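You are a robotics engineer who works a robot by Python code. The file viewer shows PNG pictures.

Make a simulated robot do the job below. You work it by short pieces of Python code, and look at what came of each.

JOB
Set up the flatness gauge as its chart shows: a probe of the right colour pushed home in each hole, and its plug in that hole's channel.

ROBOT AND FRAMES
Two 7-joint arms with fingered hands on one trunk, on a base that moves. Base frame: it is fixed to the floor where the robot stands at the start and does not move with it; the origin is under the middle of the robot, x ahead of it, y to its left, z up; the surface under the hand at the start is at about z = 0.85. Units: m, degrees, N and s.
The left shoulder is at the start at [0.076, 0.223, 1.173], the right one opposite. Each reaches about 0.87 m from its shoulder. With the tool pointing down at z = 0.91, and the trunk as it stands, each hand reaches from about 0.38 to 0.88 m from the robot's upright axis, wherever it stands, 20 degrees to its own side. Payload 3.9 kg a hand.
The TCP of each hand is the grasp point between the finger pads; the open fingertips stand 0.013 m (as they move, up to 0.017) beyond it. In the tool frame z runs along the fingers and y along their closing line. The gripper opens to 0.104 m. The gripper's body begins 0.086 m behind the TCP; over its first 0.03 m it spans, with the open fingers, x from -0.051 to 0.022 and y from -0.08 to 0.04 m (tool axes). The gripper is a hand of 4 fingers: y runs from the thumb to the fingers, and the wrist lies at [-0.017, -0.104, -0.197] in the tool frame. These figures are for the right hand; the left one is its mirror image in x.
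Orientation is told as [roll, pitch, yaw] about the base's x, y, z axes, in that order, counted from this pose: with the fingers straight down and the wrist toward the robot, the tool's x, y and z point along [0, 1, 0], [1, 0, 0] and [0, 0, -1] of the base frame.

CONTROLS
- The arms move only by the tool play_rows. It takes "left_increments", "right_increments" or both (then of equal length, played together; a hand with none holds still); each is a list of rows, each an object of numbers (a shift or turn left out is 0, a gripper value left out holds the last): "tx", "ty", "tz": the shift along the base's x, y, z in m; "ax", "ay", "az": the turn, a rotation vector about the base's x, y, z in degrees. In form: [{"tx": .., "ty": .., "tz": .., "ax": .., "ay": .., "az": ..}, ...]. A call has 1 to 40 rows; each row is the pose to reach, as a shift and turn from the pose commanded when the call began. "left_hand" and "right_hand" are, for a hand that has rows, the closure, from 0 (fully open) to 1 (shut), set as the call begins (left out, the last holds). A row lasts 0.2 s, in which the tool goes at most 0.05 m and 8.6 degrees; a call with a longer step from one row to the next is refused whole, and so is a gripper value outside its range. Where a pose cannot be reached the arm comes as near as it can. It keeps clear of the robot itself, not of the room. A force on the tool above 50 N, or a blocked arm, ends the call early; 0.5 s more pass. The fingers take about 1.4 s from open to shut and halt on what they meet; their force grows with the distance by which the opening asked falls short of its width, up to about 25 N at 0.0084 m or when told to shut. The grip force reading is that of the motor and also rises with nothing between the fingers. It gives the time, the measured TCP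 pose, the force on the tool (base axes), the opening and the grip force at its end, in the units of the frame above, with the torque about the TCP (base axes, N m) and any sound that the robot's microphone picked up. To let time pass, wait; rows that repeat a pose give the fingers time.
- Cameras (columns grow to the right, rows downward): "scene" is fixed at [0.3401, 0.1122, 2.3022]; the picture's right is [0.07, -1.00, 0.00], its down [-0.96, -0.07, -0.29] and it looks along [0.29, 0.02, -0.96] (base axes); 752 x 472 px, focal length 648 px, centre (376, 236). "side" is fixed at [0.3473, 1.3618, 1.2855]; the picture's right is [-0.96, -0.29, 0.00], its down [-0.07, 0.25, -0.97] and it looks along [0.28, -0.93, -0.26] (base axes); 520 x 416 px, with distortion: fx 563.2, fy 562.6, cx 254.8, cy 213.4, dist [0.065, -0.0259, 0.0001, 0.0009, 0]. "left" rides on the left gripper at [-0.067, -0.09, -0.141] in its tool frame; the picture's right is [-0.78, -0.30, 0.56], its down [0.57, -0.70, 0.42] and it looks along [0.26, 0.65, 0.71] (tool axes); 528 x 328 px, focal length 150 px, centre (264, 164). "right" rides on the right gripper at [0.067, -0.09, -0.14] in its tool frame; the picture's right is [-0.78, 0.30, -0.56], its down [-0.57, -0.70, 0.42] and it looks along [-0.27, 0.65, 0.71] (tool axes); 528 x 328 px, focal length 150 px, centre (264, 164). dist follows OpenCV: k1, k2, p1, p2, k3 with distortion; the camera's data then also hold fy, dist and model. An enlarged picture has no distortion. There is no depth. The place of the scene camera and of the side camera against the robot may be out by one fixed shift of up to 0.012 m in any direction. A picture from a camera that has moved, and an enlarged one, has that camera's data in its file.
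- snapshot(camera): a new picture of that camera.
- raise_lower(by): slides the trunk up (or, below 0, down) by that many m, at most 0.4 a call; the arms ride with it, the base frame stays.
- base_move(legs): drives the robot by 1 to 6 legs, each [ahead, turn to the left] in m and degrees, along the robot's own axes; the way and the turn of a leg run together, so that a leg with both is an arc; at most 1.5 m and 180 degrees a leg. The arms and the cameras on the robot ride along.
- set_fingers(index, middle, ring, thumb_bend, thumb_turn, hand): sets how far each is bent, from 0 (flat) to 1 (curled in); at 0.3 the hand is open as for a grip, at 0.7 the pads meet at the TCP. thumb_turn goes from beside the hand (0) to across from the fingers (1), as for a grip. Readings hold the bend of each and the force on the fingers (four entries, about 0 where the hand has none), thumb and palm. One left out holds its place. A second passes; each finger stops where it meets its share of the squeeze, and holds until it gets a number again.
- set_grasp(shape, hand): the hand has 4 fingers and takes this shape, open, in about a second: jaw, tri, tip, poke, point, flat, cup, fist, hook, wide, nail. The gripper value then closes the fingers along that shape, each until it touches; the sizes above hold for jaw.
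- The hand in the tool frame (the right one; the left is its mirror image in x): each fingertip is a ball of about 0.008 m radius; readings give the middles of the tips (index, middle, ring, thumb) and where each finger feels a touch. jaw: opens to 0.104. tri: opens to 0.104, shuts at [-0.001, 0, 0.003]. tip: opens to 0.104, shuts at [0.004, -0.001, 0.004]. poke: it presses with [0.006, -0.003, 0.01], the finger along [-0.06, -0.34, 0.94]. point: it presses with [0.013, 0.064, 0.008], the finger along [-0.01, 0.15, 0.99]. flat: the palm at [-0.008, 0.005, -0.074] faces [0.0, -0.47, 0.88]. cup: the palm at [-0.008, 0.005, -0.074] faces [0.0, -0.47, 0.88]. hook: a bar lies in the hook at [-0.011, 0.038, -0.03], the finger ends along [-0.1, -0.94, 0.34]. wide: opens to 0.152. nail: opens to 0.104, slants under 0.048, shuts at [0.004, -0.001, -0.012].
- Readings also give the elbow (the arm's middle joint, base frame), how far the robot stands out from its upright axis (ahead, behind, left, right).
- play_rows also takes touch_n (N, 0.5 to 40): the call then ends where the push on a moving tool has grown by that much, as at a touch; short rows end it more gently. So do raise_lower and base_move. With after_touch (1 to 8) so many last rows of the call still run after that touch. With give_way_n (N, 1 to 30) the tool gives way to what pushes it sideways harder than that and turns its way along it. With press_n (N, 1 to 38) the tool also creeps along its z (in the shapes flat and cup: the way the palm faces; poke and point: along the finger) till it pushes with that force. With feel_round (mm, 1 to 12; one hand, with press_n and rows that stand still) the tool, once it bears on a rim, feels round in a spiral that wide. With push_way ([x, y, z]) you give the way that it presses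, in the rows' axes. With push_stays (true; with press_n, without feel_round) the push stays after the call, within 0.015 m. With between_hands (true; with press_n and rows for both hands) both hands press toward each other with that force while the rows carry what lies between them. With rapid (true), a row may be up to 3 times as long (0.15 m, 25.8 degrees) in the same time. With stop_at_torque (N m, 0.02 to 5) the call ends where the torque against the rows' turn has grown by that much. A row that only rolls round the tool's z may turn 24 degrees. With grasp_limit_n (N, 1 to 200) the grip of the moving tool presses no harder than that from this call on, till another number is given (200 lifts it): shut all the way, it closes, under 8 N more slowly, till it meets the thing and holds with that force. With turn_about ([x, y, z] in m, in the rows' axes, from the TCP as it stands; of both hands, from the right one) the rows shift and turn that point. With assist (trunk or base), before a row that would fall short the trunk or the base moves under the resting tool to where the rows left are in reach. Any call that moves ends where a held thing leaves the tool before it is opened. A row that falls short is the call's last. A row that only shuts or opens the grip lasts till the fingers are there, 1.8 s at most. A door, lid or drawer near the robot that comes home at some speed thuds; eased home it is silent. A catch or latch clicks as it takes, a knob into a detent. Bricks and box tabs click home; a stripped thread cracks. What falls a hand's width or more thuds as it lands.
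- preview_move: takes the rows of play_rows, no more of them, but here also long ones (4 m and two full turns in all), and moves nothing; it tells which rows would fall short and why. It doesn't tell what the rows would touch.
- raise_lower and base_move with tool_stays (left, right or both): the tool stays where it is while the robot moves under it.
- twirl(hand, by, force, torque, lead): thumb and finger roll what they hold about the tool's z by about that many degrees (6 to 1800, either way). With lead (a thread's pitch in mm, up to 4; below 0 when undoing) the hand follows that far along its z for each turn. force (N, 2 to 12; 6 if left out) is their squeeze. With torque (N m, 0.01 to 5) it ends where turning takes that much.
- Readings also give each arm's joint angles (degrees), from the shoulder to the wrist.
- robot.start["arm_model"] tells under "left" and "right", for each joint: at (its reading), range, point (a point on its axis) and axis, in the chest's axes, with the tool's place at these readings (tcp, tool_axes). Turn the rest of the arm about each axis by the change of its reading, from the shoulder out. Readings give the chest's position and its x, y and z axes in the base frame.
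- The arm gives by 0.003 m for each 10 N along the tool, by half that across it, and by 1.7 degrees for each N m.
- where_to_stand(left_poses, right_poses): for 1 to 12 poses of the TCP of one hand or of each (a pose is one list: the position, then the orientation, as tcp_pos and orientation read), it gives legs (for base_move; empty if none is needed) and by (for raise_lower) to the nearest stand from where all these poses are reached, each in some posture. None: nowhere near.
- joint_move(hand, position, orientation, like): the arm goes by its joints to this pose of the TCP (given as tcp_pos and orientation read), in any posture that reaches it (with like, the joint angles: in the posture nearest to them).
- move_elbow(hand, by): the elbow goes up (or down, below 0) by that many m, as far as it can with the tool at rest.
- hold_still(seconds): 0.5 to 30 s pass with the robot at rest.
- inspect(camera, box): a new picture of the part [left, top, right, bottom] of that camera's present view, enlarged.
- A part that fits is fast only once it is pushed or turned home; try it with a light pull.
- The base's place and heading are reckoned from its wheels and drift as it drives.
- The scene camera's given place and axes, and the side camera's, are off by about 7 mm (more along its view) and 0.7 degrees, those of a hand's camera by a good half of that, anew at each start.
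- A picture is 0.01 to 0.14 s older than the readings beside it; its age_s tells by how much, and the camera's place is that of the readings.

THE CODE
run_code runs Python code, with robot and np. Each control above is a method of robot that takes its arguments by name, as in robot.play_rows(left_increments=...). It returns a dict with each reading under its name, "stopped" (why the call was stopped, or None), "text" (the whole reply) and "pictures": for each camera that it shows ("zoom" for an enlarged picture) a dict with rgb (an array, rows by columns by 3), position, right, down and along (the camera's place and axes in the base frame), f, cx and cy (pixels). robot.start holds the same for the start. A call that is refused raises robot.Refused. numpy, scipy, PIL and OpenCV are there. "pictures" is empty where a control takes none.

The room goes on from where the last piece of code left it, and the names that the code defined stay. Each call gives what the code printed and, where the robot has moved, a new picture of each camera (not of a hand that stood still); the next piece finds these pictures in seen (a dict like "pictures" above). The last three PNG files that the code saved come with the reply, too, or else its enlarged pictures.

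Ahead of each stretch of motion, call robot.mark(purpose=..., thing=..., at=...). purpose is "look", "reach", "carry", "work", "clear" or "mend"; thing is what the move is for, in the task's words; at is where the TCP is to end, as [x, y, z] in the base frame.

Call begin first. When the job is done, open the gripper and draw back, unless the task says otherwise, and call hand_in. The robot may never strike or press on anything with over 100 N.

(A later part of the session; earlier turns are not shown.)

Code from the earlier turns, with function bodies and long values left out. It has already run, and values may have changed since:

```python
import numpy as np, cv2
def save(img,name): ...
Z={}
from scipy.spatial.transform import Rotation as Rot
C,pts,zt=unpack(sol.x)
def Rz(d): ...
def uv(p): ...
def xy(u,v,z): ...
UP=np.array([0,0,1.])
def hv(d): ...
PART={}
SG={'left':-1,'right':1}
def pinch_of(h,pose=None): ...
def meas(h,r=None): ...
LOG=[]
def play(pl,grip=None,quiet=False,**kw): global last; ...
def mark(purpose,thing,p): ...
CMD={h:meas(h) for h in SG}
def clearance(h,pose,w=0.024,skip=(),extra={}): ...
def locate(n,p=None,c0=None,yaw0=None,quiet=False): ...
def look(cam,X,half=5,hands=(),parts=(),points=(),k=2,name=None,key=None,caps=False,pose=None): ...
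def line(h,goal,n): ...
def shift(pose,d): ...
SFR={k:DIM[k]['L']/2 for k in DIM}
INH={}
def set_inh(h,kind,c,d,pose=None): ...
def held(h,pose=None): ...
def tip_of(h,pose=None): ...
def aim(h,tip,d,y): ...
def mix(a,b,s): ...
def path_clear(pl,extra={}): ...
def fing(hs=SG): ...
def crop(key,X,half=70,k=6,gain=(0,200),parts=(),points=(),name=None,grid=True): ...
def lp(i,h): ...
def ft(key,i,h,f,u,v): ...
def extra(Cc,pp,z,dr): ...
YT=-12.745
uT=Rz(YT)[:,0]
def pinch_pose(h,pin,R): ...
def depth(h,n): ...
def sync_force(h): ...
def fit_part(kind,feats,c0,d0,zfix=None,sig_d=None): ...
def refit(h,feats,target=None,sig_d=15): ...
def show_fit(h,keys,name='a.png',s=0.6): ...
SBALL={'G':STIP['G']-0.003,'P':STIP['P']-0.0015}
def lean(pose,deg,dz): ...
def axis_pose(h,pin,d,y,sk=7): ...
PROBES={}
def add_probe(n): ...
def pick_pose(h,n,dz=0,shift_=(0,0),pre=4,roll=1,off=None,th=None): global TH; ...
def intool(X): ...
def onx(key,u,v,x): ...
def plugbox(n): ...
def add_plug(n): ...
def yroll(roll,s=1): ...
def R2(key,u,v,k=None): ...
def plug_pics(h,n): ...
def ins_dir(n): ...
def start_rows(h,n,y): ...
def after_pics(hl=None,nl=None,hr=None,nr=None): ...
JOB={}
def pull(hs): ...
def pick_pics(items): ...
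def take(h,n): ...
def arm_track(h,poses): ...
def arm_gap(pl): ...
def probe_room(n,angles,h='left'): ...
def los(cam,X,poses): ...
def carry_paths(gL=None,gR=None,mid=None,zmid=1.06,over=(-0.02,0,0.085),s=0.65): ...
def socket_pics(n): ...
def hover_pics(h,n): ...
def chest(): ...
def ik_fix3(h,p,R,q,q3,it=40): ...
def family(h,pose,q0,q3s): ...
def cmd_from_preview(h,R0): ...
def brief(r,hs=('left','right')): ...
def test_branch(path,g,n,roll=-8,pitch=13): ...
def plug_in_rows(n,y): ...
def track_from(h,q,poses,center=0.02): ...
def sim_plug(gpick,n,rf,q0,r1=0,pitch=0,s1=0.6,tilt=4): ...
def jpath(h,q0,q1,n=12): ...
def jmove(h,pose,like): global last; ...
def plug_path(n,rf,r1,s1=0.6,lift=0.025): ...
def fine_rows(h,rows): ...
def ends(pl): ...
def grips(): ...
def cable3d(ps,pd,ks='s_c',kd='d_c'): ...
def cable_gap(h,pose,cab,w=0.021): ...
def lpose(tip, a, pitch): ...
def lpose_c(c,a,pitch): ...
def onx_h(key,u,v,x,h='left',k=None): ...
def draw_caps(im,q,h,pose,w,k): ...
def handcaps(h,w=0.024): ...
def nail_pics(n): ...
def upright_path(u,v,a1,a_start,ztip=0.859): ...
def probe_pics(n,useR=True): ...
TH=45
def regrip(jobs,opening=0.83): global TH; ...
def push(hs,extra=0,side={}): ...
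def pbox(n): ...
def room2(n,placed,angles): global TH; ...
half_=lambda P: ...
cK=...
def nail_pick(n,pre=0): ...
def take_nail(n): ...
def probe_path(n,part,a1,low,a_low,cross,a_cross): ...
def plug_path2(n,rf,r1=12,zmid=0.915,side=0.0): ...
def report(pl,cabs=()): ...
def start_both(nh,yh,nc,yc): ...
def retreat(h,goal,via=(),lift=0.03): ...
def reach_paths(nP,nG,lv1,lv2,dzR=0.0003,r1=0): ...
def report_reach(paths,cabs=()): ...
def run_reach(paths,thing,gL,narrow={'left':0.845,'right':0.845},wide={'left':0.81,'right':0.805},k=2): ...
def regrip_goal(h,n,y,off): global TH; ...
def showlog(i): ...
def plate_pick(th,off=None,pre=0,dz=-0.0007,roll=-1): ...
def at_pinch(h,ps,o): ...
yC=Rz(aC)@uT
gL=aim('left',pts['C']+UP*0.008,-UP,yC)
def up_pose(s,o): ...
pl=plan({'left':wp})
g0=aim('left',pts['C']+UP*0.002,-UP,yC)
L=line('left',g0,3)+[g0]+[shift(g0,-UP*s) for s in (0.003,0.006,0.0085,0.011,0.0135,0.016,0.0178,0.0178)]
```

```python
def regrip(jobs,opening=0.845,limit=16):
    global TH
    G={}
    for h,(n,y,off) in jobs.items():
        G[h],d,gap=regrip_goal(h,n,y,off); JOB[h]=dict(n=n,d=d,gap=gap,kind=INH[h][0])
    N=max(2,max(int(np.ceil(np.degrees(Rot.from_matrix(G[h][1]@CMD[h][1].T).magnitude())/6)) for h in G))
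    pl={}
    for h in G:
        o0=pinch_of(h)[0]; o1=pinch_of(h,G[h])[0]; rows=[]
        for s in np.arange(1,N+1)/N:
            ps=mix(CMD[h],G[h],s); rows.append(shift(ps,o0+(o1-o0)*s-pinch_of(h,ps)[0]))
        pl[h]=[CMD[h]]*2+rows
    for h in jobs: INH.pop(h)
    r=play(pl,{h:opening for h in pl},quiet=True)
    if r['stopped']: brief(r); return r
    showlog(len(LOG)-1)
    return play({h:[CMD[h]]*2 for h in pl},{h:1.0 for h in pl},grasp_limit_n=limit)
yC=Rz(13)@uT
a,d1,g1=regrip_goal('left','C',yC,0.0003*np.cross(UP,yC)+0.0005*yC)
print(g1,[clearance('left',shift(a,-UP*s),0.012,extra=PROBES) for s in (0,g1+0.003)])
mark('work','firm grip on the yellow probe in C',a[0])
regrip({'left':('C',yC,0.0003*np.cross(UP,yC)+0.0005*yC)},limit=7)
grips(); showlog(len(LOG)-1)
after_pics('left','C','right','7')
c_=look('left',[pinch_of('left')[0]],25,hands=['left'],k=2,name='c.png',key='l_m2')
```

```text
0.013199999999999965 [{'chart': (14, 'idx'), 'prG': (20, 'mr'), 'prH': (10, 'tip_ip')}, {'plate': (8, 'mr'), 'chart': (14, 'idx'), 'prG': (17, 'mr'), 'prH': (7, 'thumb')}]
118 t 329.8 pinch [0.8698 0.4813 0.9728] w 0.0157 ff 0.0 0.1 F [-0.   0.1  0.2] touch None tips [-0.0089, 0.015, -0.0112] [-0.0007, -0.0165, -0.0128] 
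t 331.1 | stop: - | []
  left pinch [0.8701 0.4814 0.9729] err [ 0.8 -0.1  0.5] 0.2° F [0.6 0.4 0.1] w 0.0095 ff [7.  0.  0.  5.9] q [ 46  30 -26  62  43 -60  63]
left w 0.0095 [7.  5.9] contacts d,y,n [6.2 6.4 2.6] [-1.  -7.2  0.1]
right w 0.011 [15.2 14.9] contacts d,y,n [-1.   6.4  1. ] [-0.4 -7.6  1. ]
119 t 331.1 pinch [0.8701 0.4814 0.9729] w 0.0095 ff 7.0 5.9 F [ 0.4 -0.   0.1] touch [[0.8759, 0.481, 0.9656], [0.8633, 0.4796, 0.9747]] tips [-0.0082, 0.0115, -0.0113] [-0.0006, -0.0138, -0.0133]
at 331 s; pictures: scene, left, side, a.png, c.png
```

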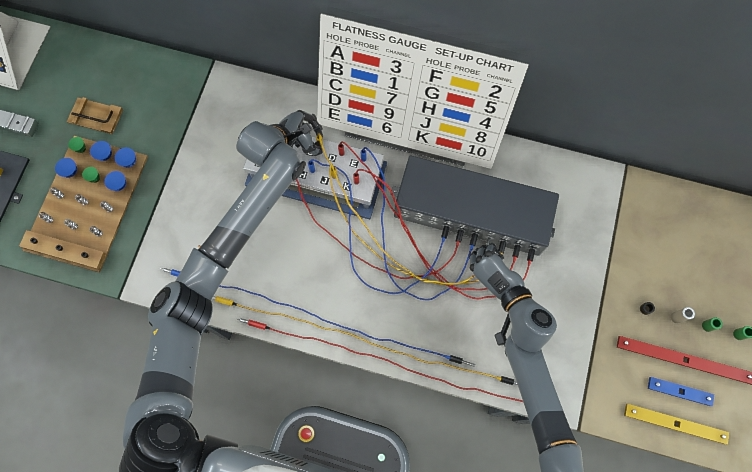

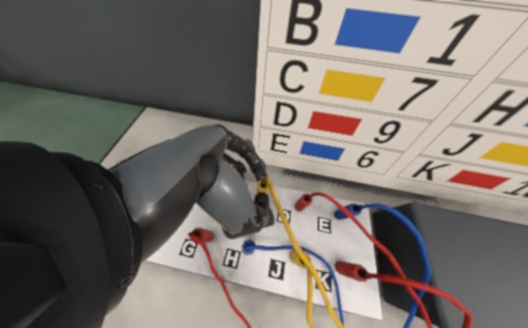

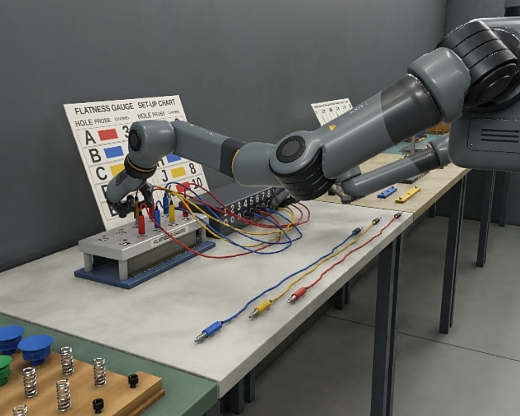

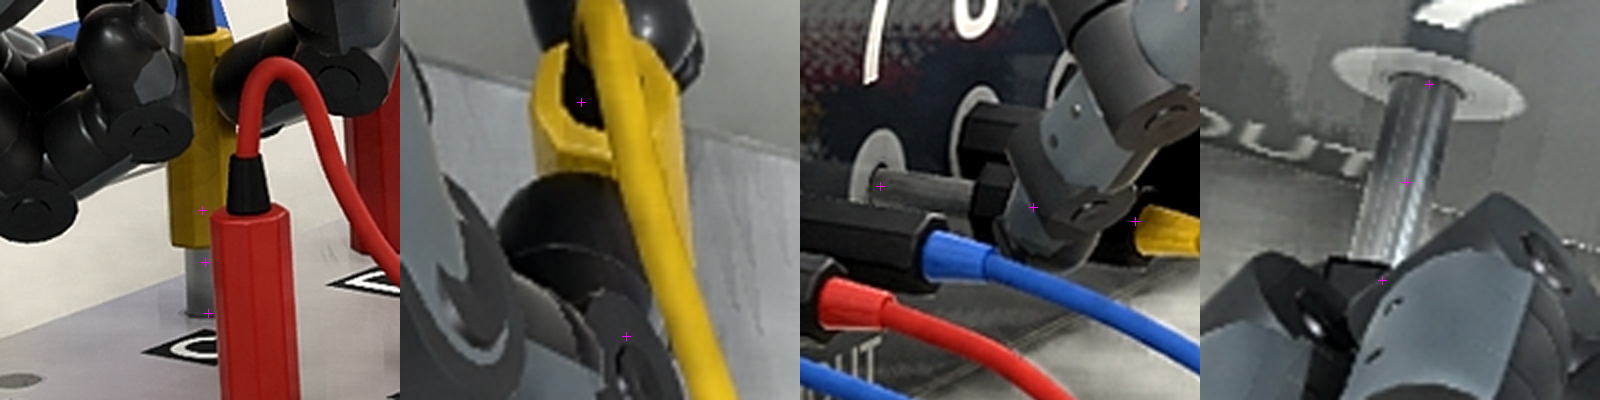

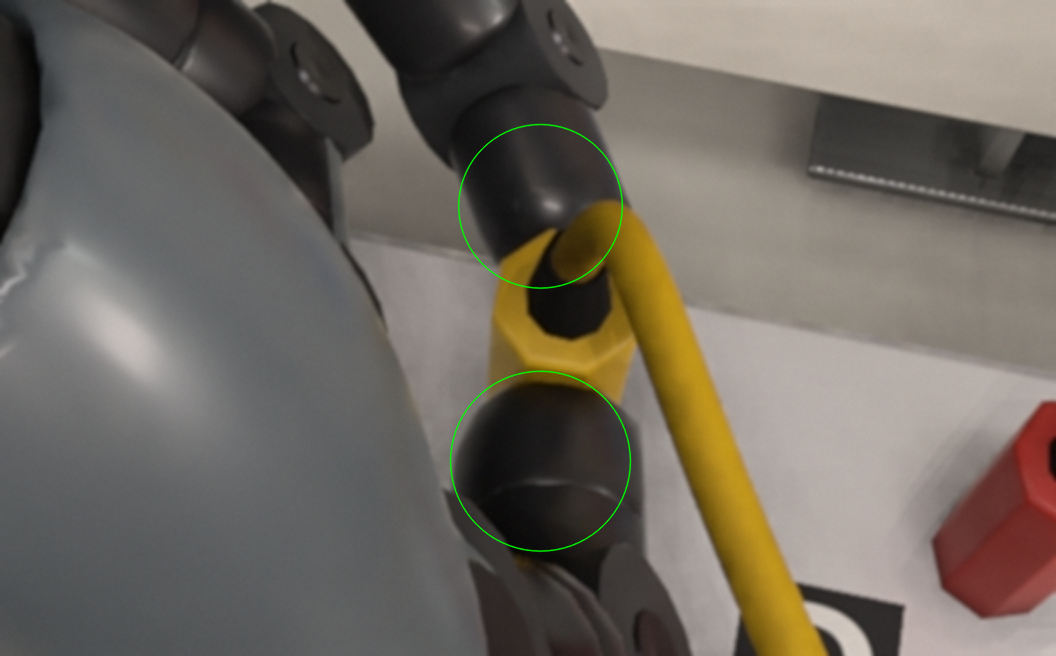

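```python
def push(hs,extra=0,side={}):
    pl={}
    for h in hs:
        J=JOB[h]; ex=extra[h] if isinstance(extra,dict) else extra; tot=J['gap']+(0.0075 if J['kind']=='P' else 0.010)+ex; J['over']=tot-J['gap']
        s=np.interp(np.arange(1,11),[0,1,7,10],[0,0.002,tot-0.005,tot]); off=side.get(h,np.zeros(3))
        pl[h]=[shift(CMD[h],J['d']*x+off*min(1,(i+1)/2)) for i,x in enumerate(list(s)+[tot]*2)]
    return play(pl,{h:1.0 for h in hs},touch_n=24,grasp_limit_n=16)
print(JOB, uv(pinch_of('right')[0]), uv(pinch_of('right',meas('right'))[0]),uv(pts['7']))
mark('work','push the yellow probe home in C and its plug home in channel 7',shift(CMD['left'],-UP*0.02)[0])
push(['left','right'],extra={'left':0.001,'right':0.001},side={'right':xy(0,0,0.0005)})
grips()
after_pics('left','C','right','7')
```

```text
{'left': {'n': 'C', 'd': array([-0., -0., -1.]), 'gap': np.float64(0.013199999999999965), 'kind': 'P'}, 'right': {'n': '7', 'd': array([ 0.9754, -0.2206, -0.    ]), 'gap': np.float64(0.017500000000000026), 'kind': 'G'}} [0.7397 0.056  0.8888] [0.7406 0.0559 0.8886] [0.778  0.0558 0.8896]
t 333.7 | stop: - | ['heard: snap, snap']
  left pinch [0.8704 0.4809 0.9589] err [ 1.2 -0.6  8.2] 0.9° F [5.4 1.  8.7] w 0.0093 ff [20.9  0.   0.1 15.9] q [ 46  29 -26  60  42 -57  62]
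  right pinch [0.7611 0.0563 0.8896] err [-7.   0.3  0.3] 0.2° F [-12.6  -0.7   0.3] w 0.0114 ff [15.2  0.   0.  16.9] q [ 24  50 -49  77 -15  16  26]
left w 0.0093 [20.9 15.9] contacts d,y,n [6.6 6.3 2.8] [-1.3 -8.  -0.7]
right w 0.0114 [15.2 16.9] contacts d,y,n [-1.2  6.5  0.4] [-1.  -7.7  1.2]
at 334 s; pictures: scene, right, left, side, a.png
```

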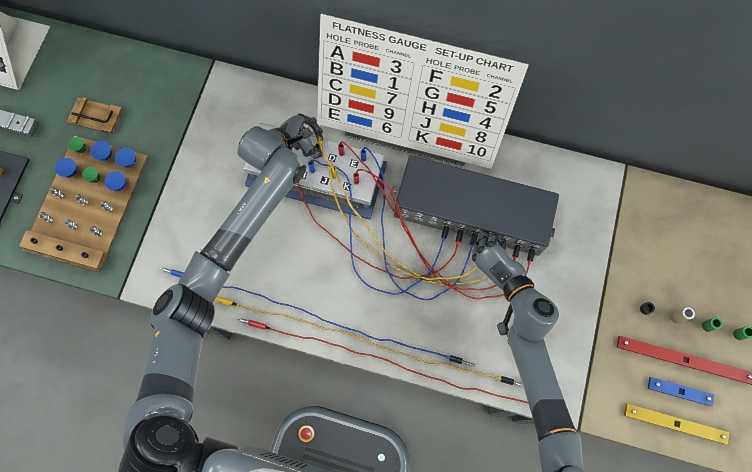

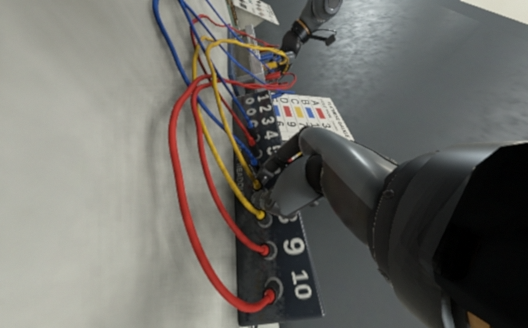

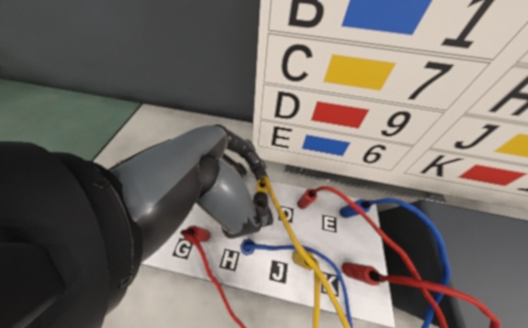

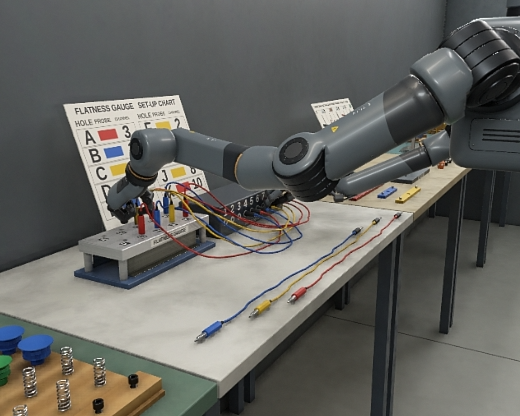

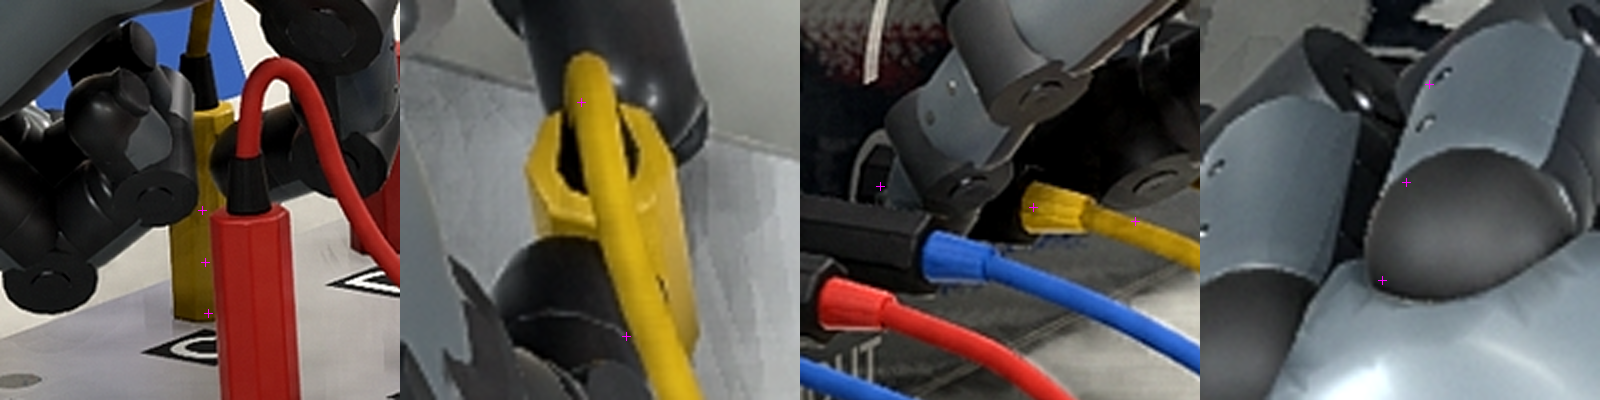

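```python
mark('work','light pull on the yellow probe in C and plug in channel 7',CMD['left'][0])
pull(['left','right'])
grips()
after_pics('left','C','right','7')
```

```text
t 334.7 | stop: - | []
  left pinch [0.8713 0.4819 0.9612] err [ 1.9  0.4 -4. ] 0.2° F [ 1.5  0.2 -0.2] w 0.0075 ff [13.2  0.   0.1 12. ] q [ 45  29 -26  61  42 -58  63]
  right pinch [0.7595 0.0548 0.8897] err [ 3.6 -1.1  0.4] 0.0° F [ 4.2 -0.2  0.4] w 0.0104 ff [12.6  0.1  0.  13.1] q [ 22  51 -48  79 -15  15  26]
left w 0.0075 [13.2 12. ] contacts d,y,n [6.7 6.7 3.5] [-1.1 -7.7  0. ]
right w 0.0104 [12.6 13.1] contacts d,y,n [-0.8  6.7  0.9] [-0.3 -7.3  2.6]
at 335 s; pictures: scene, side, a.png
```

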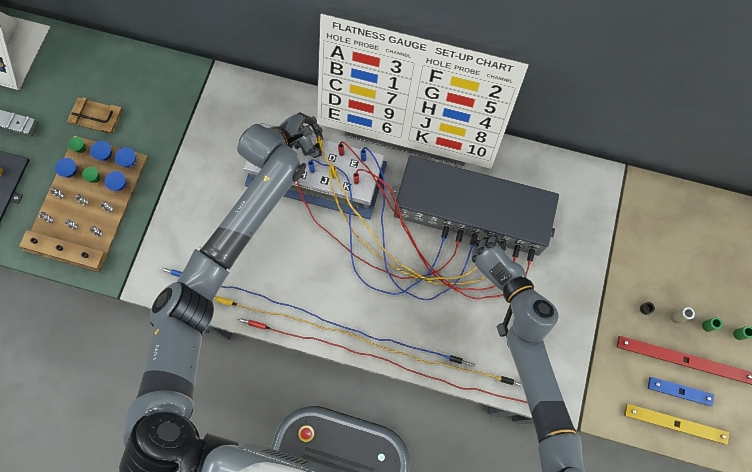

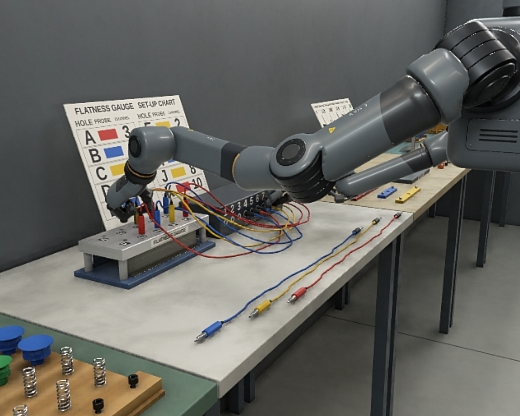

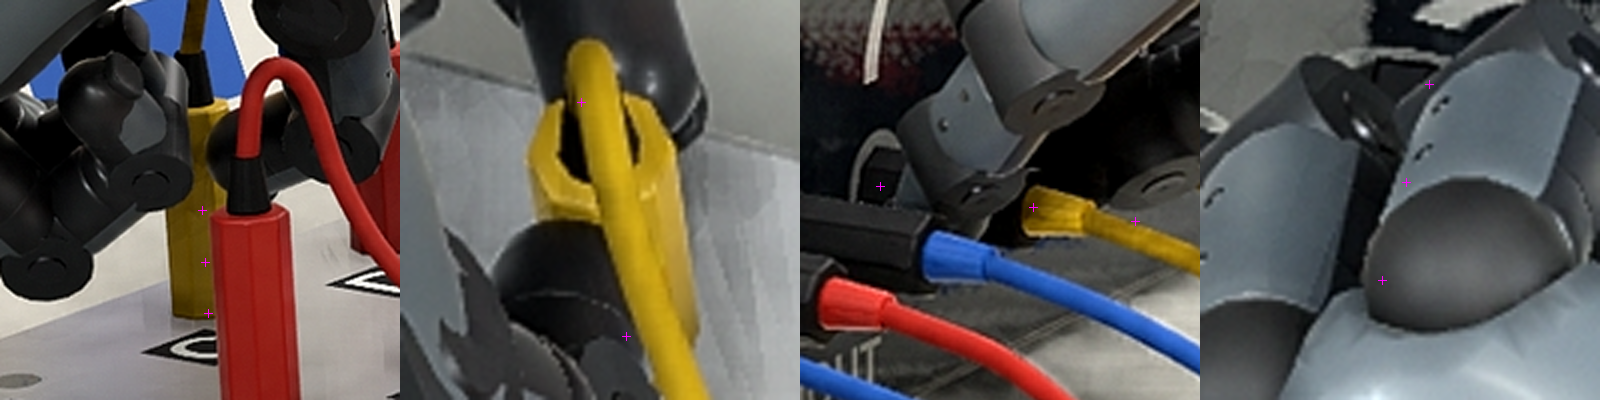

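```python
add_probe('C'); add_plug('7')
ims=[locate(n) for n in ('P7','G7','P8','G8','P9','G9')]
save(cv2.resize(np.vstack([np.hstack(ims[i:i+2]) for i in (0,2,4)]),None,fx=2,fy=2,interpolation=cv2.INTER_CUBIC),'a.png')
gL,gR,paths=reach_paths('P7','G7',(0.76,0.56,1.07),(0.57,0.68,0.95))
report_reach(paths)
```

```text
P7 uv [0.5132 0.7117 0.8561] rel yaw 88.6 res 0.11
G7 uv [0.4973 0.0607 0.8563] rel yaw -91.1 res 0.48
P8 uv [0.4826 0.5941 0.8561] rel yaw 90.0 res 0.11
G8 uv [ 0.4838 -0.0569  0.8563] rel yaw -90.0 res 0.55
P9 uv [0.4519 0.5058 0.8561] rel yaw 89.7 res 0.17
G9 uv [ 0.4528 -0.1372  0.8563] rel yaw -32.4 res 0.52
left 24 rows; least clearance {'plate': (14, 'mr', 2), 'chart': (13, 'idx', 0), 'prG': (17, 'mr', 2), 'prH': (8, 'tip_ip', 3), 'prC': (0, 'ttip', 0), 'table': (-1, 'tip_ip', 23)}
right 24 rows; least clearance {'box': (12, 'itip', 1), 'pl6': (1, 'idip', 1), 'rl6': (4, 'idip', 0), 'pl8': (0, 'ttip', 3), 'rl8': (1, 'thumb', 0), 'pl7': (1, 'itip', 0), 'rl7': (4, 'itip', 0), 'table': (10, 'idip', 23)}
axis gap between arms min 0.353 at row 19 {'left': 'err 0.0000 margin 15', 'right': 'err 0.0000 margin 24'}
[[ 22  51 -47  79 -15  15  26   0]
 [ 21  54 -47  83 -15  13  27   0]
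 [  7  55 -40 106 -21 -17  31   0]
 [  0  44 -42 119 -32 -55  33   0]
 [ -4  29 -48 116 -49 -84  39   0]
 [ -6  19 -50 107 -57 -98  46   0]] [ -6  19 -51 105 -57 -97  48   0]
left min q6 -86.0 [-10  68 -46 112 -31 -79  76   0]
every row is in reach
at 335 s; pictures: scene, side, a.png
```

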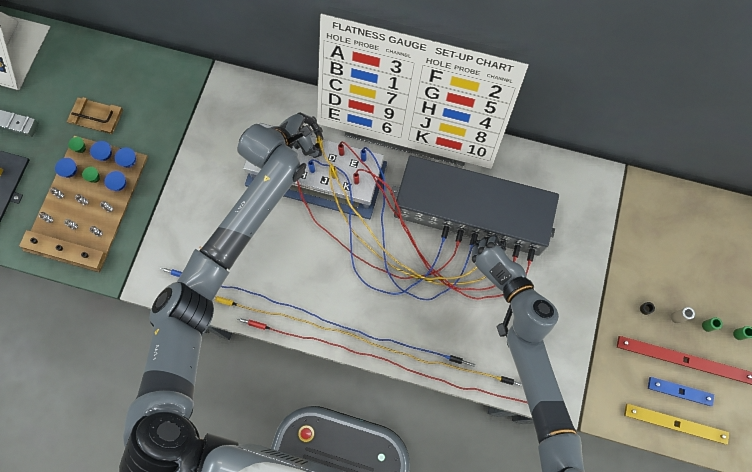

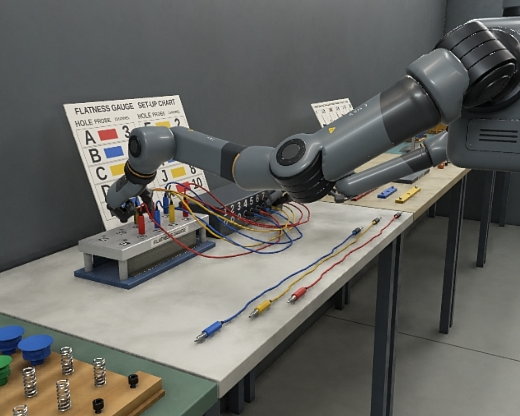

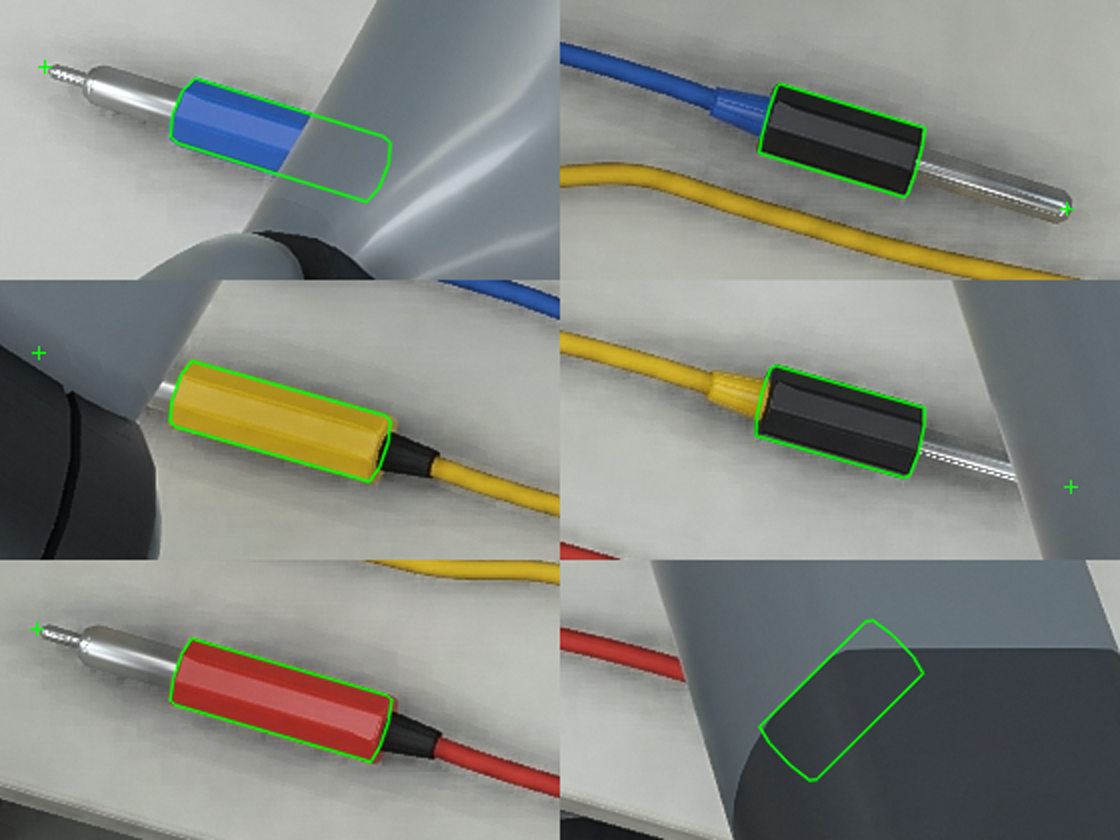

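```python
PART['G9']=(xy(0.451,-0.144,0.8563),YT-90)
gL,gR,paths=reach_paths('P8','G8',(0.76,0.55,1.07),(0.55,0.59,0.95))
pl=report_reach(paths,[('K',cK)])
for ps in pl['left'][::2]: print(np.round(uv(pinch_of('left',ps)[0]),3),end=' ')
print()
for ps in pl['right'][::2]: print(np.round(uv(pinch_of('right',ps)[0]),3),end=' ')
for n in '123': print(n,uv(pts[n]))
```

```text
left 24 rows; least clearance {'plate': (14, 'mr', 2), 'chart': (13, 'idx', 0), 'prG': (17, 'mr', 2), 'prH': (8, 'tip_ip', 3), 'prC': (0, 'ttip', 0), 'table': (-1, 'tip_ip', 23)}
right 24 rows; least clearance {'box': (12, 'itip', 1), 'pl6': (1, 'idip', 1), 'rl6': (4, 'idip', 0), 'pl8': (0, 'ttip', 3), 'rl8': (1, 'thumb', 0), 'pl7': (1, 'itip', 0), 'rl7': (4, 'itip', 0), 'table': (10, 'idip', 23)}
axis gap between arms min 0.353 at row 20 {'left': 'err 0.0000 margin 11', 'right': 'err 0.0000 margin 21'}
[[ 22  51 -47  79 -15  15  26   0]
 [ 21  54 -47  83 -15  13  27   0]
 [  5  57 -37 105 -20 -13  31   0]
 [ -7  51 -33 121 -29 -46  35   0]
 [-15  40 -36 122 -44 -72  40   0]
 [-18  33 -37 117 -51 -85  47   0]] [-18  33 -38 114 -52 -83  49   0]
left min q6 -103.0 [   5   59  -68  118  -31 -101   77    0]
left K (174, 'tip_ip'); right K (83, 'idx'); every row is in reach
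[0.869 0.482 0.965] [0.869 0.482 0.963] [0.867 0.494 0.98 ] [0.86  0.513 1.014] [0.81  0.534 1.054] [0.746 0.551 1.072] [0.679 0.561 1.035] [0.612 0.571 0.995] [0.547 0.58  0.953] [0.496 0.585 0.901] [0.483 0.586 0.869] [0.483 0.586 0.859] 
[0.756 0.056 0.889] [0.757 0.056 0.89 ] [0.745 0.053 0.906] [0.716 0.042 0.917] [0.682 0.027 0.923] [0.647 0.013 0.93 ] [ 0.611 -0.003  0.931] [ 0.57  -0.019  0.918] [ 0.528 -0.036  0.904] [ 0.49  -0.051  0.889] [ 0.484 -0.054  0.869] [ 0.484 -0.054  0.86 ] 1 [0.778  0.2537 0.8896]
2 [0.778  0.2207 0.8896]
3 [0.778  0.1877 0.8896]
at 335 s; pictures: scene, side
```

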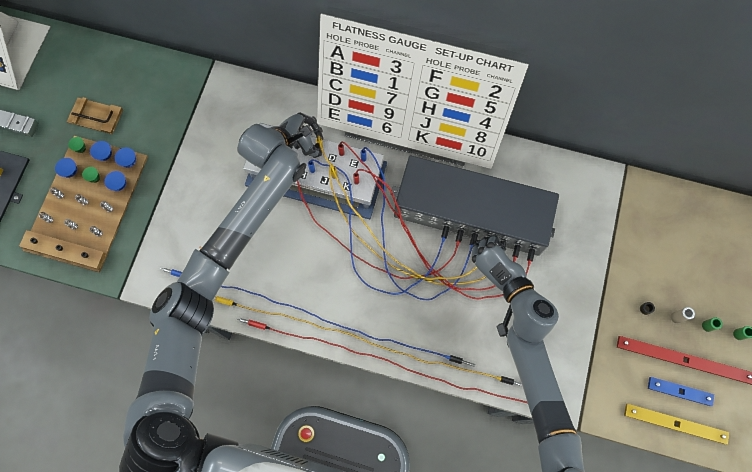

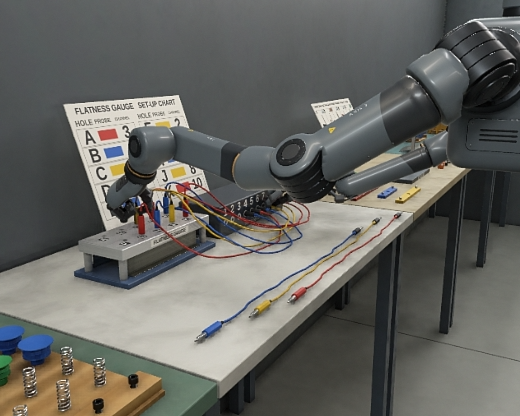

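```python
def nail_pick(n,pre=0): return pick_pose('left',n,pre=pre,dz=-0.0007,roll=-1,shift_=(-0.001,0))
gL,gR,paths=reach_paths('P8','G8',(0.76,0.55,1.07),(0.55,0.59,0.95))
run_reach(paths,'yellow probe for hole F and its plug',gL)
pick_pics([('left','P8'),('right','G8')]); fing()
```

```text
t 342.3 | stop: - | []
  left pinch [0.4843 0.5867 0.8601] err [2.7 0.6 1.8] 0.1° F [-0.2  0.4  3.1] w 0.0201 ff [0.  0.  0.  3.5] q [   5   59  -68  118  -31 -101   76]
  right pinch [ 0.4822 -0.0533  0.8607] err [-1.6  0.6  1.4] 0.3° F [-0.1 -0.   1.9] w 0.0208 ff [0.1 0.1 0.1 1.4] q [-18  32 -38 114 -52 -83  48]
left [[-0.0096, 0.0172, -0.0119], [0.0005, -0.0181, -0.0139]] touch [None, None, None, [-0.0029, -0.0201, -0.0055]] [0.0, 0.0, 0.0, 0.1, 3.5, 0.1] [0.72, 0.93, 0.95, 0.5, 1.0]
right [[0.0083, 0.0176, 0.0036], [-0.0004, -0.0194, 0.0015]] touch [None, None, None, [0.0028, -0.0225, 0.0133]] [0.1, 0.1, 0.1, 0.1, 1.4, 0.1] [0.63, 0.93, 0.95, 0.62, 1.0]
at 342 s; pictures: scene, right, left, side, a.png
```

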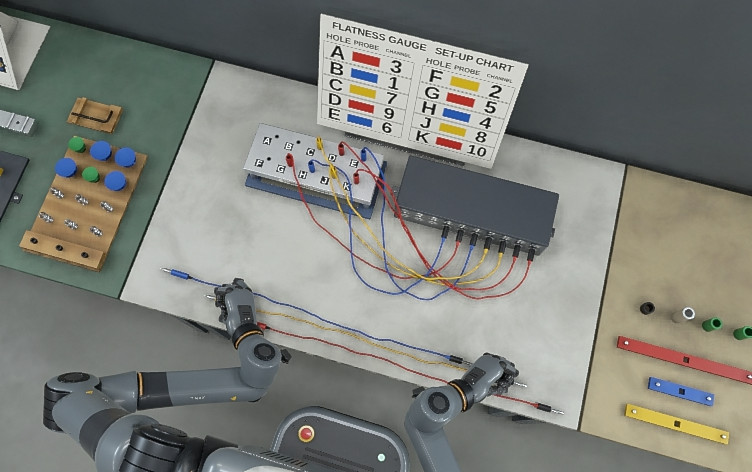

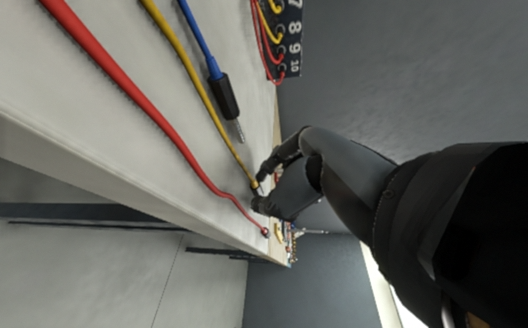

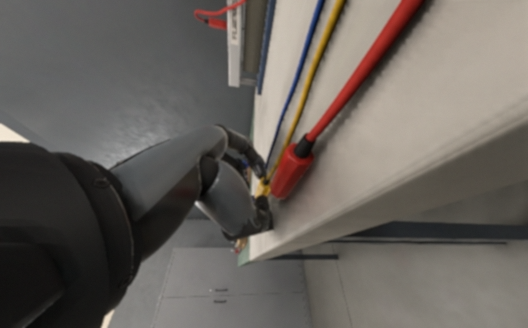

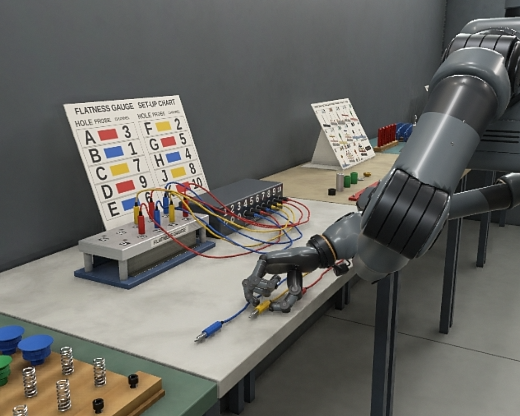

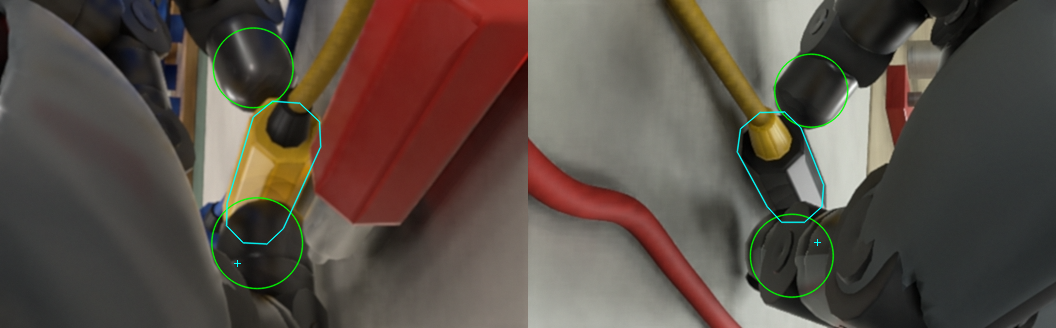

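```python
play({h:[CMD[h]]*4 for h in SG},{h:1.0 for h in SG},grasp_limit_n=9)
take_nail('P8'); take('right','G8'); grips()
print(locate('G9').shape)
X=xy(0.735,0.22,0.90)
P_=[pts[n] for n in '123']+list(cK)
a=look('side',[X],9,points=P_,k=2,name='a.png',key='d_c'); b=look('scene',[X],7,points=P_,k=1,name='b.png',key='s_c'); Z['s_c']['k']=1
print(cK)
```

```text
t 344.2 | stop: - | []
  left pinch [0.4844 0.5869 0.86  ] err [2.8 0.8 1.7] 0.2° F [ 0.6 -0.2  2.3] w 0.009 ff [7.8 0.  0.  5.7] q [   5   59  -68  118  -31 -101   77]
  right pinch [ 0.4823 -0.0536  0.8604] err [-1.5  0.3  1.1] 0.3° F [0.1 0.3 0.3] w 0.007 ff [7.9 0.  0.  7.8] q [-18  32 -38 114 -52 -83  48]
left in hand: c [ 8. -0.  2.] d(deg y,n) [0. 0.]
right in hand: c [ 3.   0.2 -3. ] d(deg y,n) [3.5 0.1]
left w 0.009 [7.8 5.7] contacts d,y,n [1.9 5.4 3.9] [-0.9 -8.4  2.1]
right w 0.007 [7.9 7.8] contacts d,y,n [-1.   5.9 -1.5] [ 0.7 -7.8 -0.4]
G9 uv [ 0.4495 -0.1452  0.8563] rel yaw -90.2 res 0.60
(140, 280, 3)
[[ 0.8436  0.11    0.9748]
 [ 0.8215  0.0943  0.9489]
 [ 0.7812  0.0704  0.9097]
 [ 0.7439  0.0459  0.8891]
 [ 0.7003  0.0053  0.8749]
 [ 0.6737 -0.0291  0.8707]]
at 344 s; pictures: scene, right, left, side, a.png, b.png
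```

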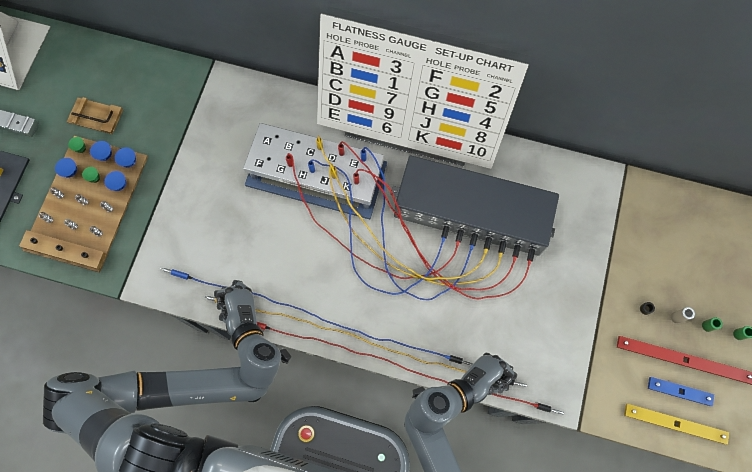

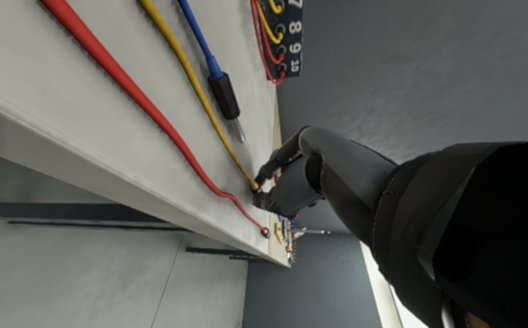

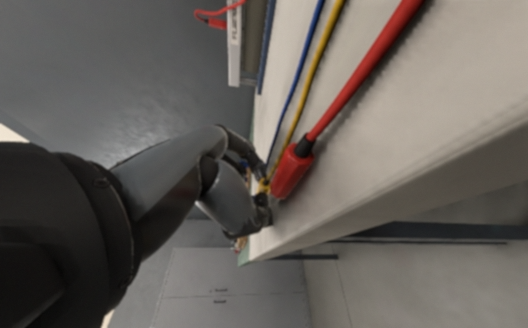

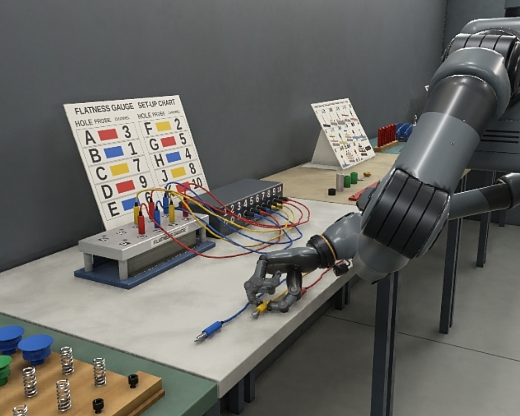

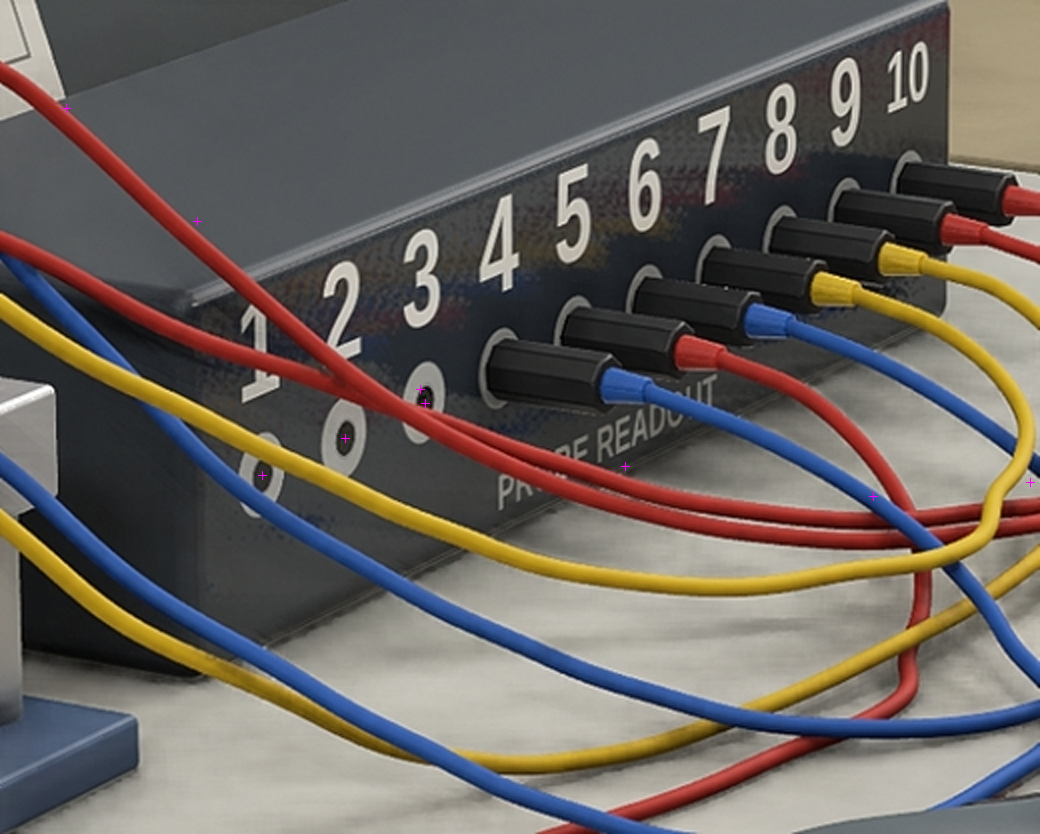

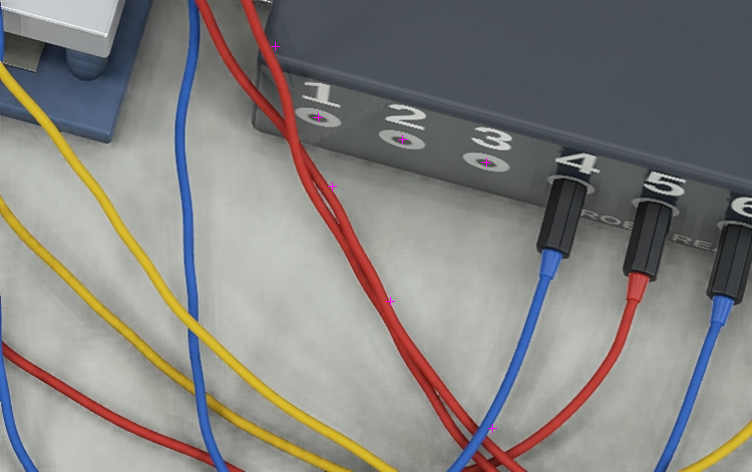

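```python
def tri_poly(k1,P1,k2,P2):
    P2=np.array(P2,float); t=np.linspace(0,len(P2)-1,300); Q=np.stack([np.interp(t,np.arange(len(P2)),P2[:,j]) for j in (0,1)],1)
    R_=[R2(k2,*q) for q in Q]; out=[]
    for p in P1:
        o,w=R2(k1,*p); best=None
        for o2,w2 in R_:
            n=np.cross(w,w2); e=abs((o2-o)@n)/np.linalg.norm(n)
            s=np.linalg.lstsq(np.stack([w,-w2],1),o2-o,rcond=None)[0]; X=o+w*s[0]
            if X[2]>0.848 and (best is None or e<best[0]): best=(e,X)
        if best and best[0]<0.002: out.append(best[1])
    return np.array(out)
cD=tri_poly('s_c',[(250,0),(272,50),(288,100),(298,160),(320,205),(355,265),(390,325),(430,400),(470,455)],'d_c',[(0,72),(100,155),(200,255),(300,340),(400,412),(500,468),(600,510),(750,537),(900,541),(1040,524)])
cK=tri_poly('s_c',[(202,0),(230,60),(275,115),(305,160),(335,210),(375,285),(410,355),(460,415),(515,468)],'d_c',[(0,242),(100,290),(200,340),(330,380),(450,428),(600,478),(750,510),(900,519),(1040,505)])
cE=tri_poly('s_c',[(194,0),(190,80),(181,140),(187,230),(194,330),(200,410),(222,468)],'d_c',[(10,262),(100,358),(200,455),(300,530),(450,615),(600,678),(750,718),(900,730),(1040,712)])
cC=tri_poly('s_c',[(0,65),(60,145),(130,245),(190,325),(280,405),(390,468)],'d_c',[(-100,230),(0,305),(100,372),(250,448),(400,512),(550,565),(700,587),(850,575),(960,548)])
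for nm,c in (('D',cD),('K',cK),('E',cE),('C',cC)): print(nm,[np.round(uv(x),3).tolist() for x in c])
CABS=[('D',cD),('K',cK),('E',cE),('C',cC)]
for n in '123':
  for rf in (-25,-14,0,10):
    print(n,rf,[[ (nm,)+cable_gap('right',aim('right',pts[n]+uT*s,uT,yroll(rf)),c,0.01) for nm,c in CABS[:3]] for s in (-0.008,0.0115,0.03)])
```

```text
D [[0.795, 0.287, 0.948], [0.784, 0.275, 0.933], [0.772, 0.265, 0.917], [0.757, 0.256, 0.898], [0.747, 0.244, 0.882], [0.734, 0.226, 0.86]]
K [[0.809, 0.308, 0.898], [0.793, 0.292, 0.885], [0.781, 0.271, 0.87], [0.77, 0.255, 0.858]]
E [[0.785, 0.306, 0.874], [0.766, 0.304, 0.856]]
C [[0.763, 0.375, 0.896], [0.747, 0.347, 0.87]]
1 -25 [[('D', 13, 'ttip'), ('K', 47, 'ttip'), ('E', 60, 'itip')], [('D', 0, 'ttip'), ('K', 32, 'ttip'), ('E', 50, 'itip')], [('D', -1, 'itip'), ('K', 23, 'ttip'), ('E', 42, 'itip')]]
1 -14 [[('D', 14, 'ttip'), ('K', 49, 'ttip'), ('E', 58, 'itip')], [('D', 2, 'ttip'), ('K', 34, 'ttip'), ('E', 48, 'itip')], [('D', 2, 'itip'), ('K', 22, 'itip'), ('E', 40, 'itip')]]
1 0 [[('D', 16, 'ttip'), ('K', 50, 'itip'), ('E', 56, 'itip')], [('D', 4, 'ttip'), ('K', 34, 'itip'), ('E', 45, 'itip')], [('D', 5, 'itip'), ('K', 19, 'itip'), ('E', 38, 'itip')]]
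1 10 [[('D', 18, 'ttip'), ('K', 49, 'itip'), ('E', 55, 'itip')], [('D', 5, 'ttip'), ('K', 32, 'itip'), ('E', 44, 'itip')], [('D', 6, 'ttip'), ('K', 18, 'itip'), ('E', 38, 'itip')]]
2 -25 [[('D', 20, 'itip'), ('K', 55, 'itip'), ('E', 82, 'itip')], [('D', 10, 'itip'), ('K', 43, 'itip'), ('E', 75, 'itip')], [('D', 15, 'itip'), ('K', 37, 'itip'), ('E', 71, 'itip')]]
2 -14 [[('D', 18, 'itip'), ('K', 53, 'itip'), ('E', 81, 'itip')], [('D', 7, 'itip'), ('K', 40, 'itip'), ('E', 74, 'itip')], [('D', 11, 'idip'), ('K', 34, 'itip'), ('E', 69, 'itip')]]
2 0 [[('D', 16, 'itip'), ('K', 51, 'itip'), ('E', 79, 'itip')], [('D', 5, 'itip'), ('K', 37, 'itip'), ('E', 72, 'itip')], [('D', 5, 'idip'), ('K', 31, 'itip'), ('E', 68, 'idip')]]
2 10 [[('D', 14, 'itip'), ('K', 50, 'itip'), ('E', 79, 'itip')], [('D', 5, 'itip'), ('K', 36, 'itip'), ('E', 72, 'idip')], [('D', 1, 'idip'), ('K', 29, 'itip'), ('E', 65, 'idip')]]
3 -25 [[('D', 37, 'itip'), ('K', 72, 'itip'), ('E', 110, 'itip')], [('D', 36, 'itip'), ('K', 63, 'itip'), ('E', 105, 'itip')], [('D', 41, 'idip'), ('K', 60, 'itip'), ('E', 102, 'itip')]]
3 -14 [[('D', 34, 'itip'), ('K', 70, 'itip'), ('E', 109, 'itip')], [('D', 34, 'itip'), ('K', 61, 'itip'), ('E', 104, 'itip')], [('D', 36, 'idip'), ('K', 57, 'itip'), ('E', 101, 'itip')]]
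3 0 [[('D', 31, 'itip'), ('K', 69, 'itip'), ('E', 108, 'itip')], [('D', 32, 'idip'), ('K', 60, 'itip'), ('E', 102, 'idip')], [('D', 31, 'idip'), ('K', 56, 'itip'), ('E', 97, 'idip')]]
3 10 [[('D', 30, 'itip'), ('K', 69, 'itip'), ('E', 107, 'idip')], [('D', 28, 'idip'), ('K', 59, 'itip'), ('E', 98, 'idx')], [('D', 27, 'idip'), ('K', 54, 'idip'), ('E', 91, 'idx')]]
at 344 s; pictures: none, as the robot has not moved
```

```python
for key,p in (('d_c',(345,438)),('s_c',(402,139))):
    o,w=R2(key,*p); print(key,Z[key].get('k'),np.linalg.norm(np.cross(pts['2']-o,w)))
```

```text
d_c None 0.11967962567874114
s_c 1 0.00018335230642075546
at 344 s; pictures: none, as the robot has not moved
```

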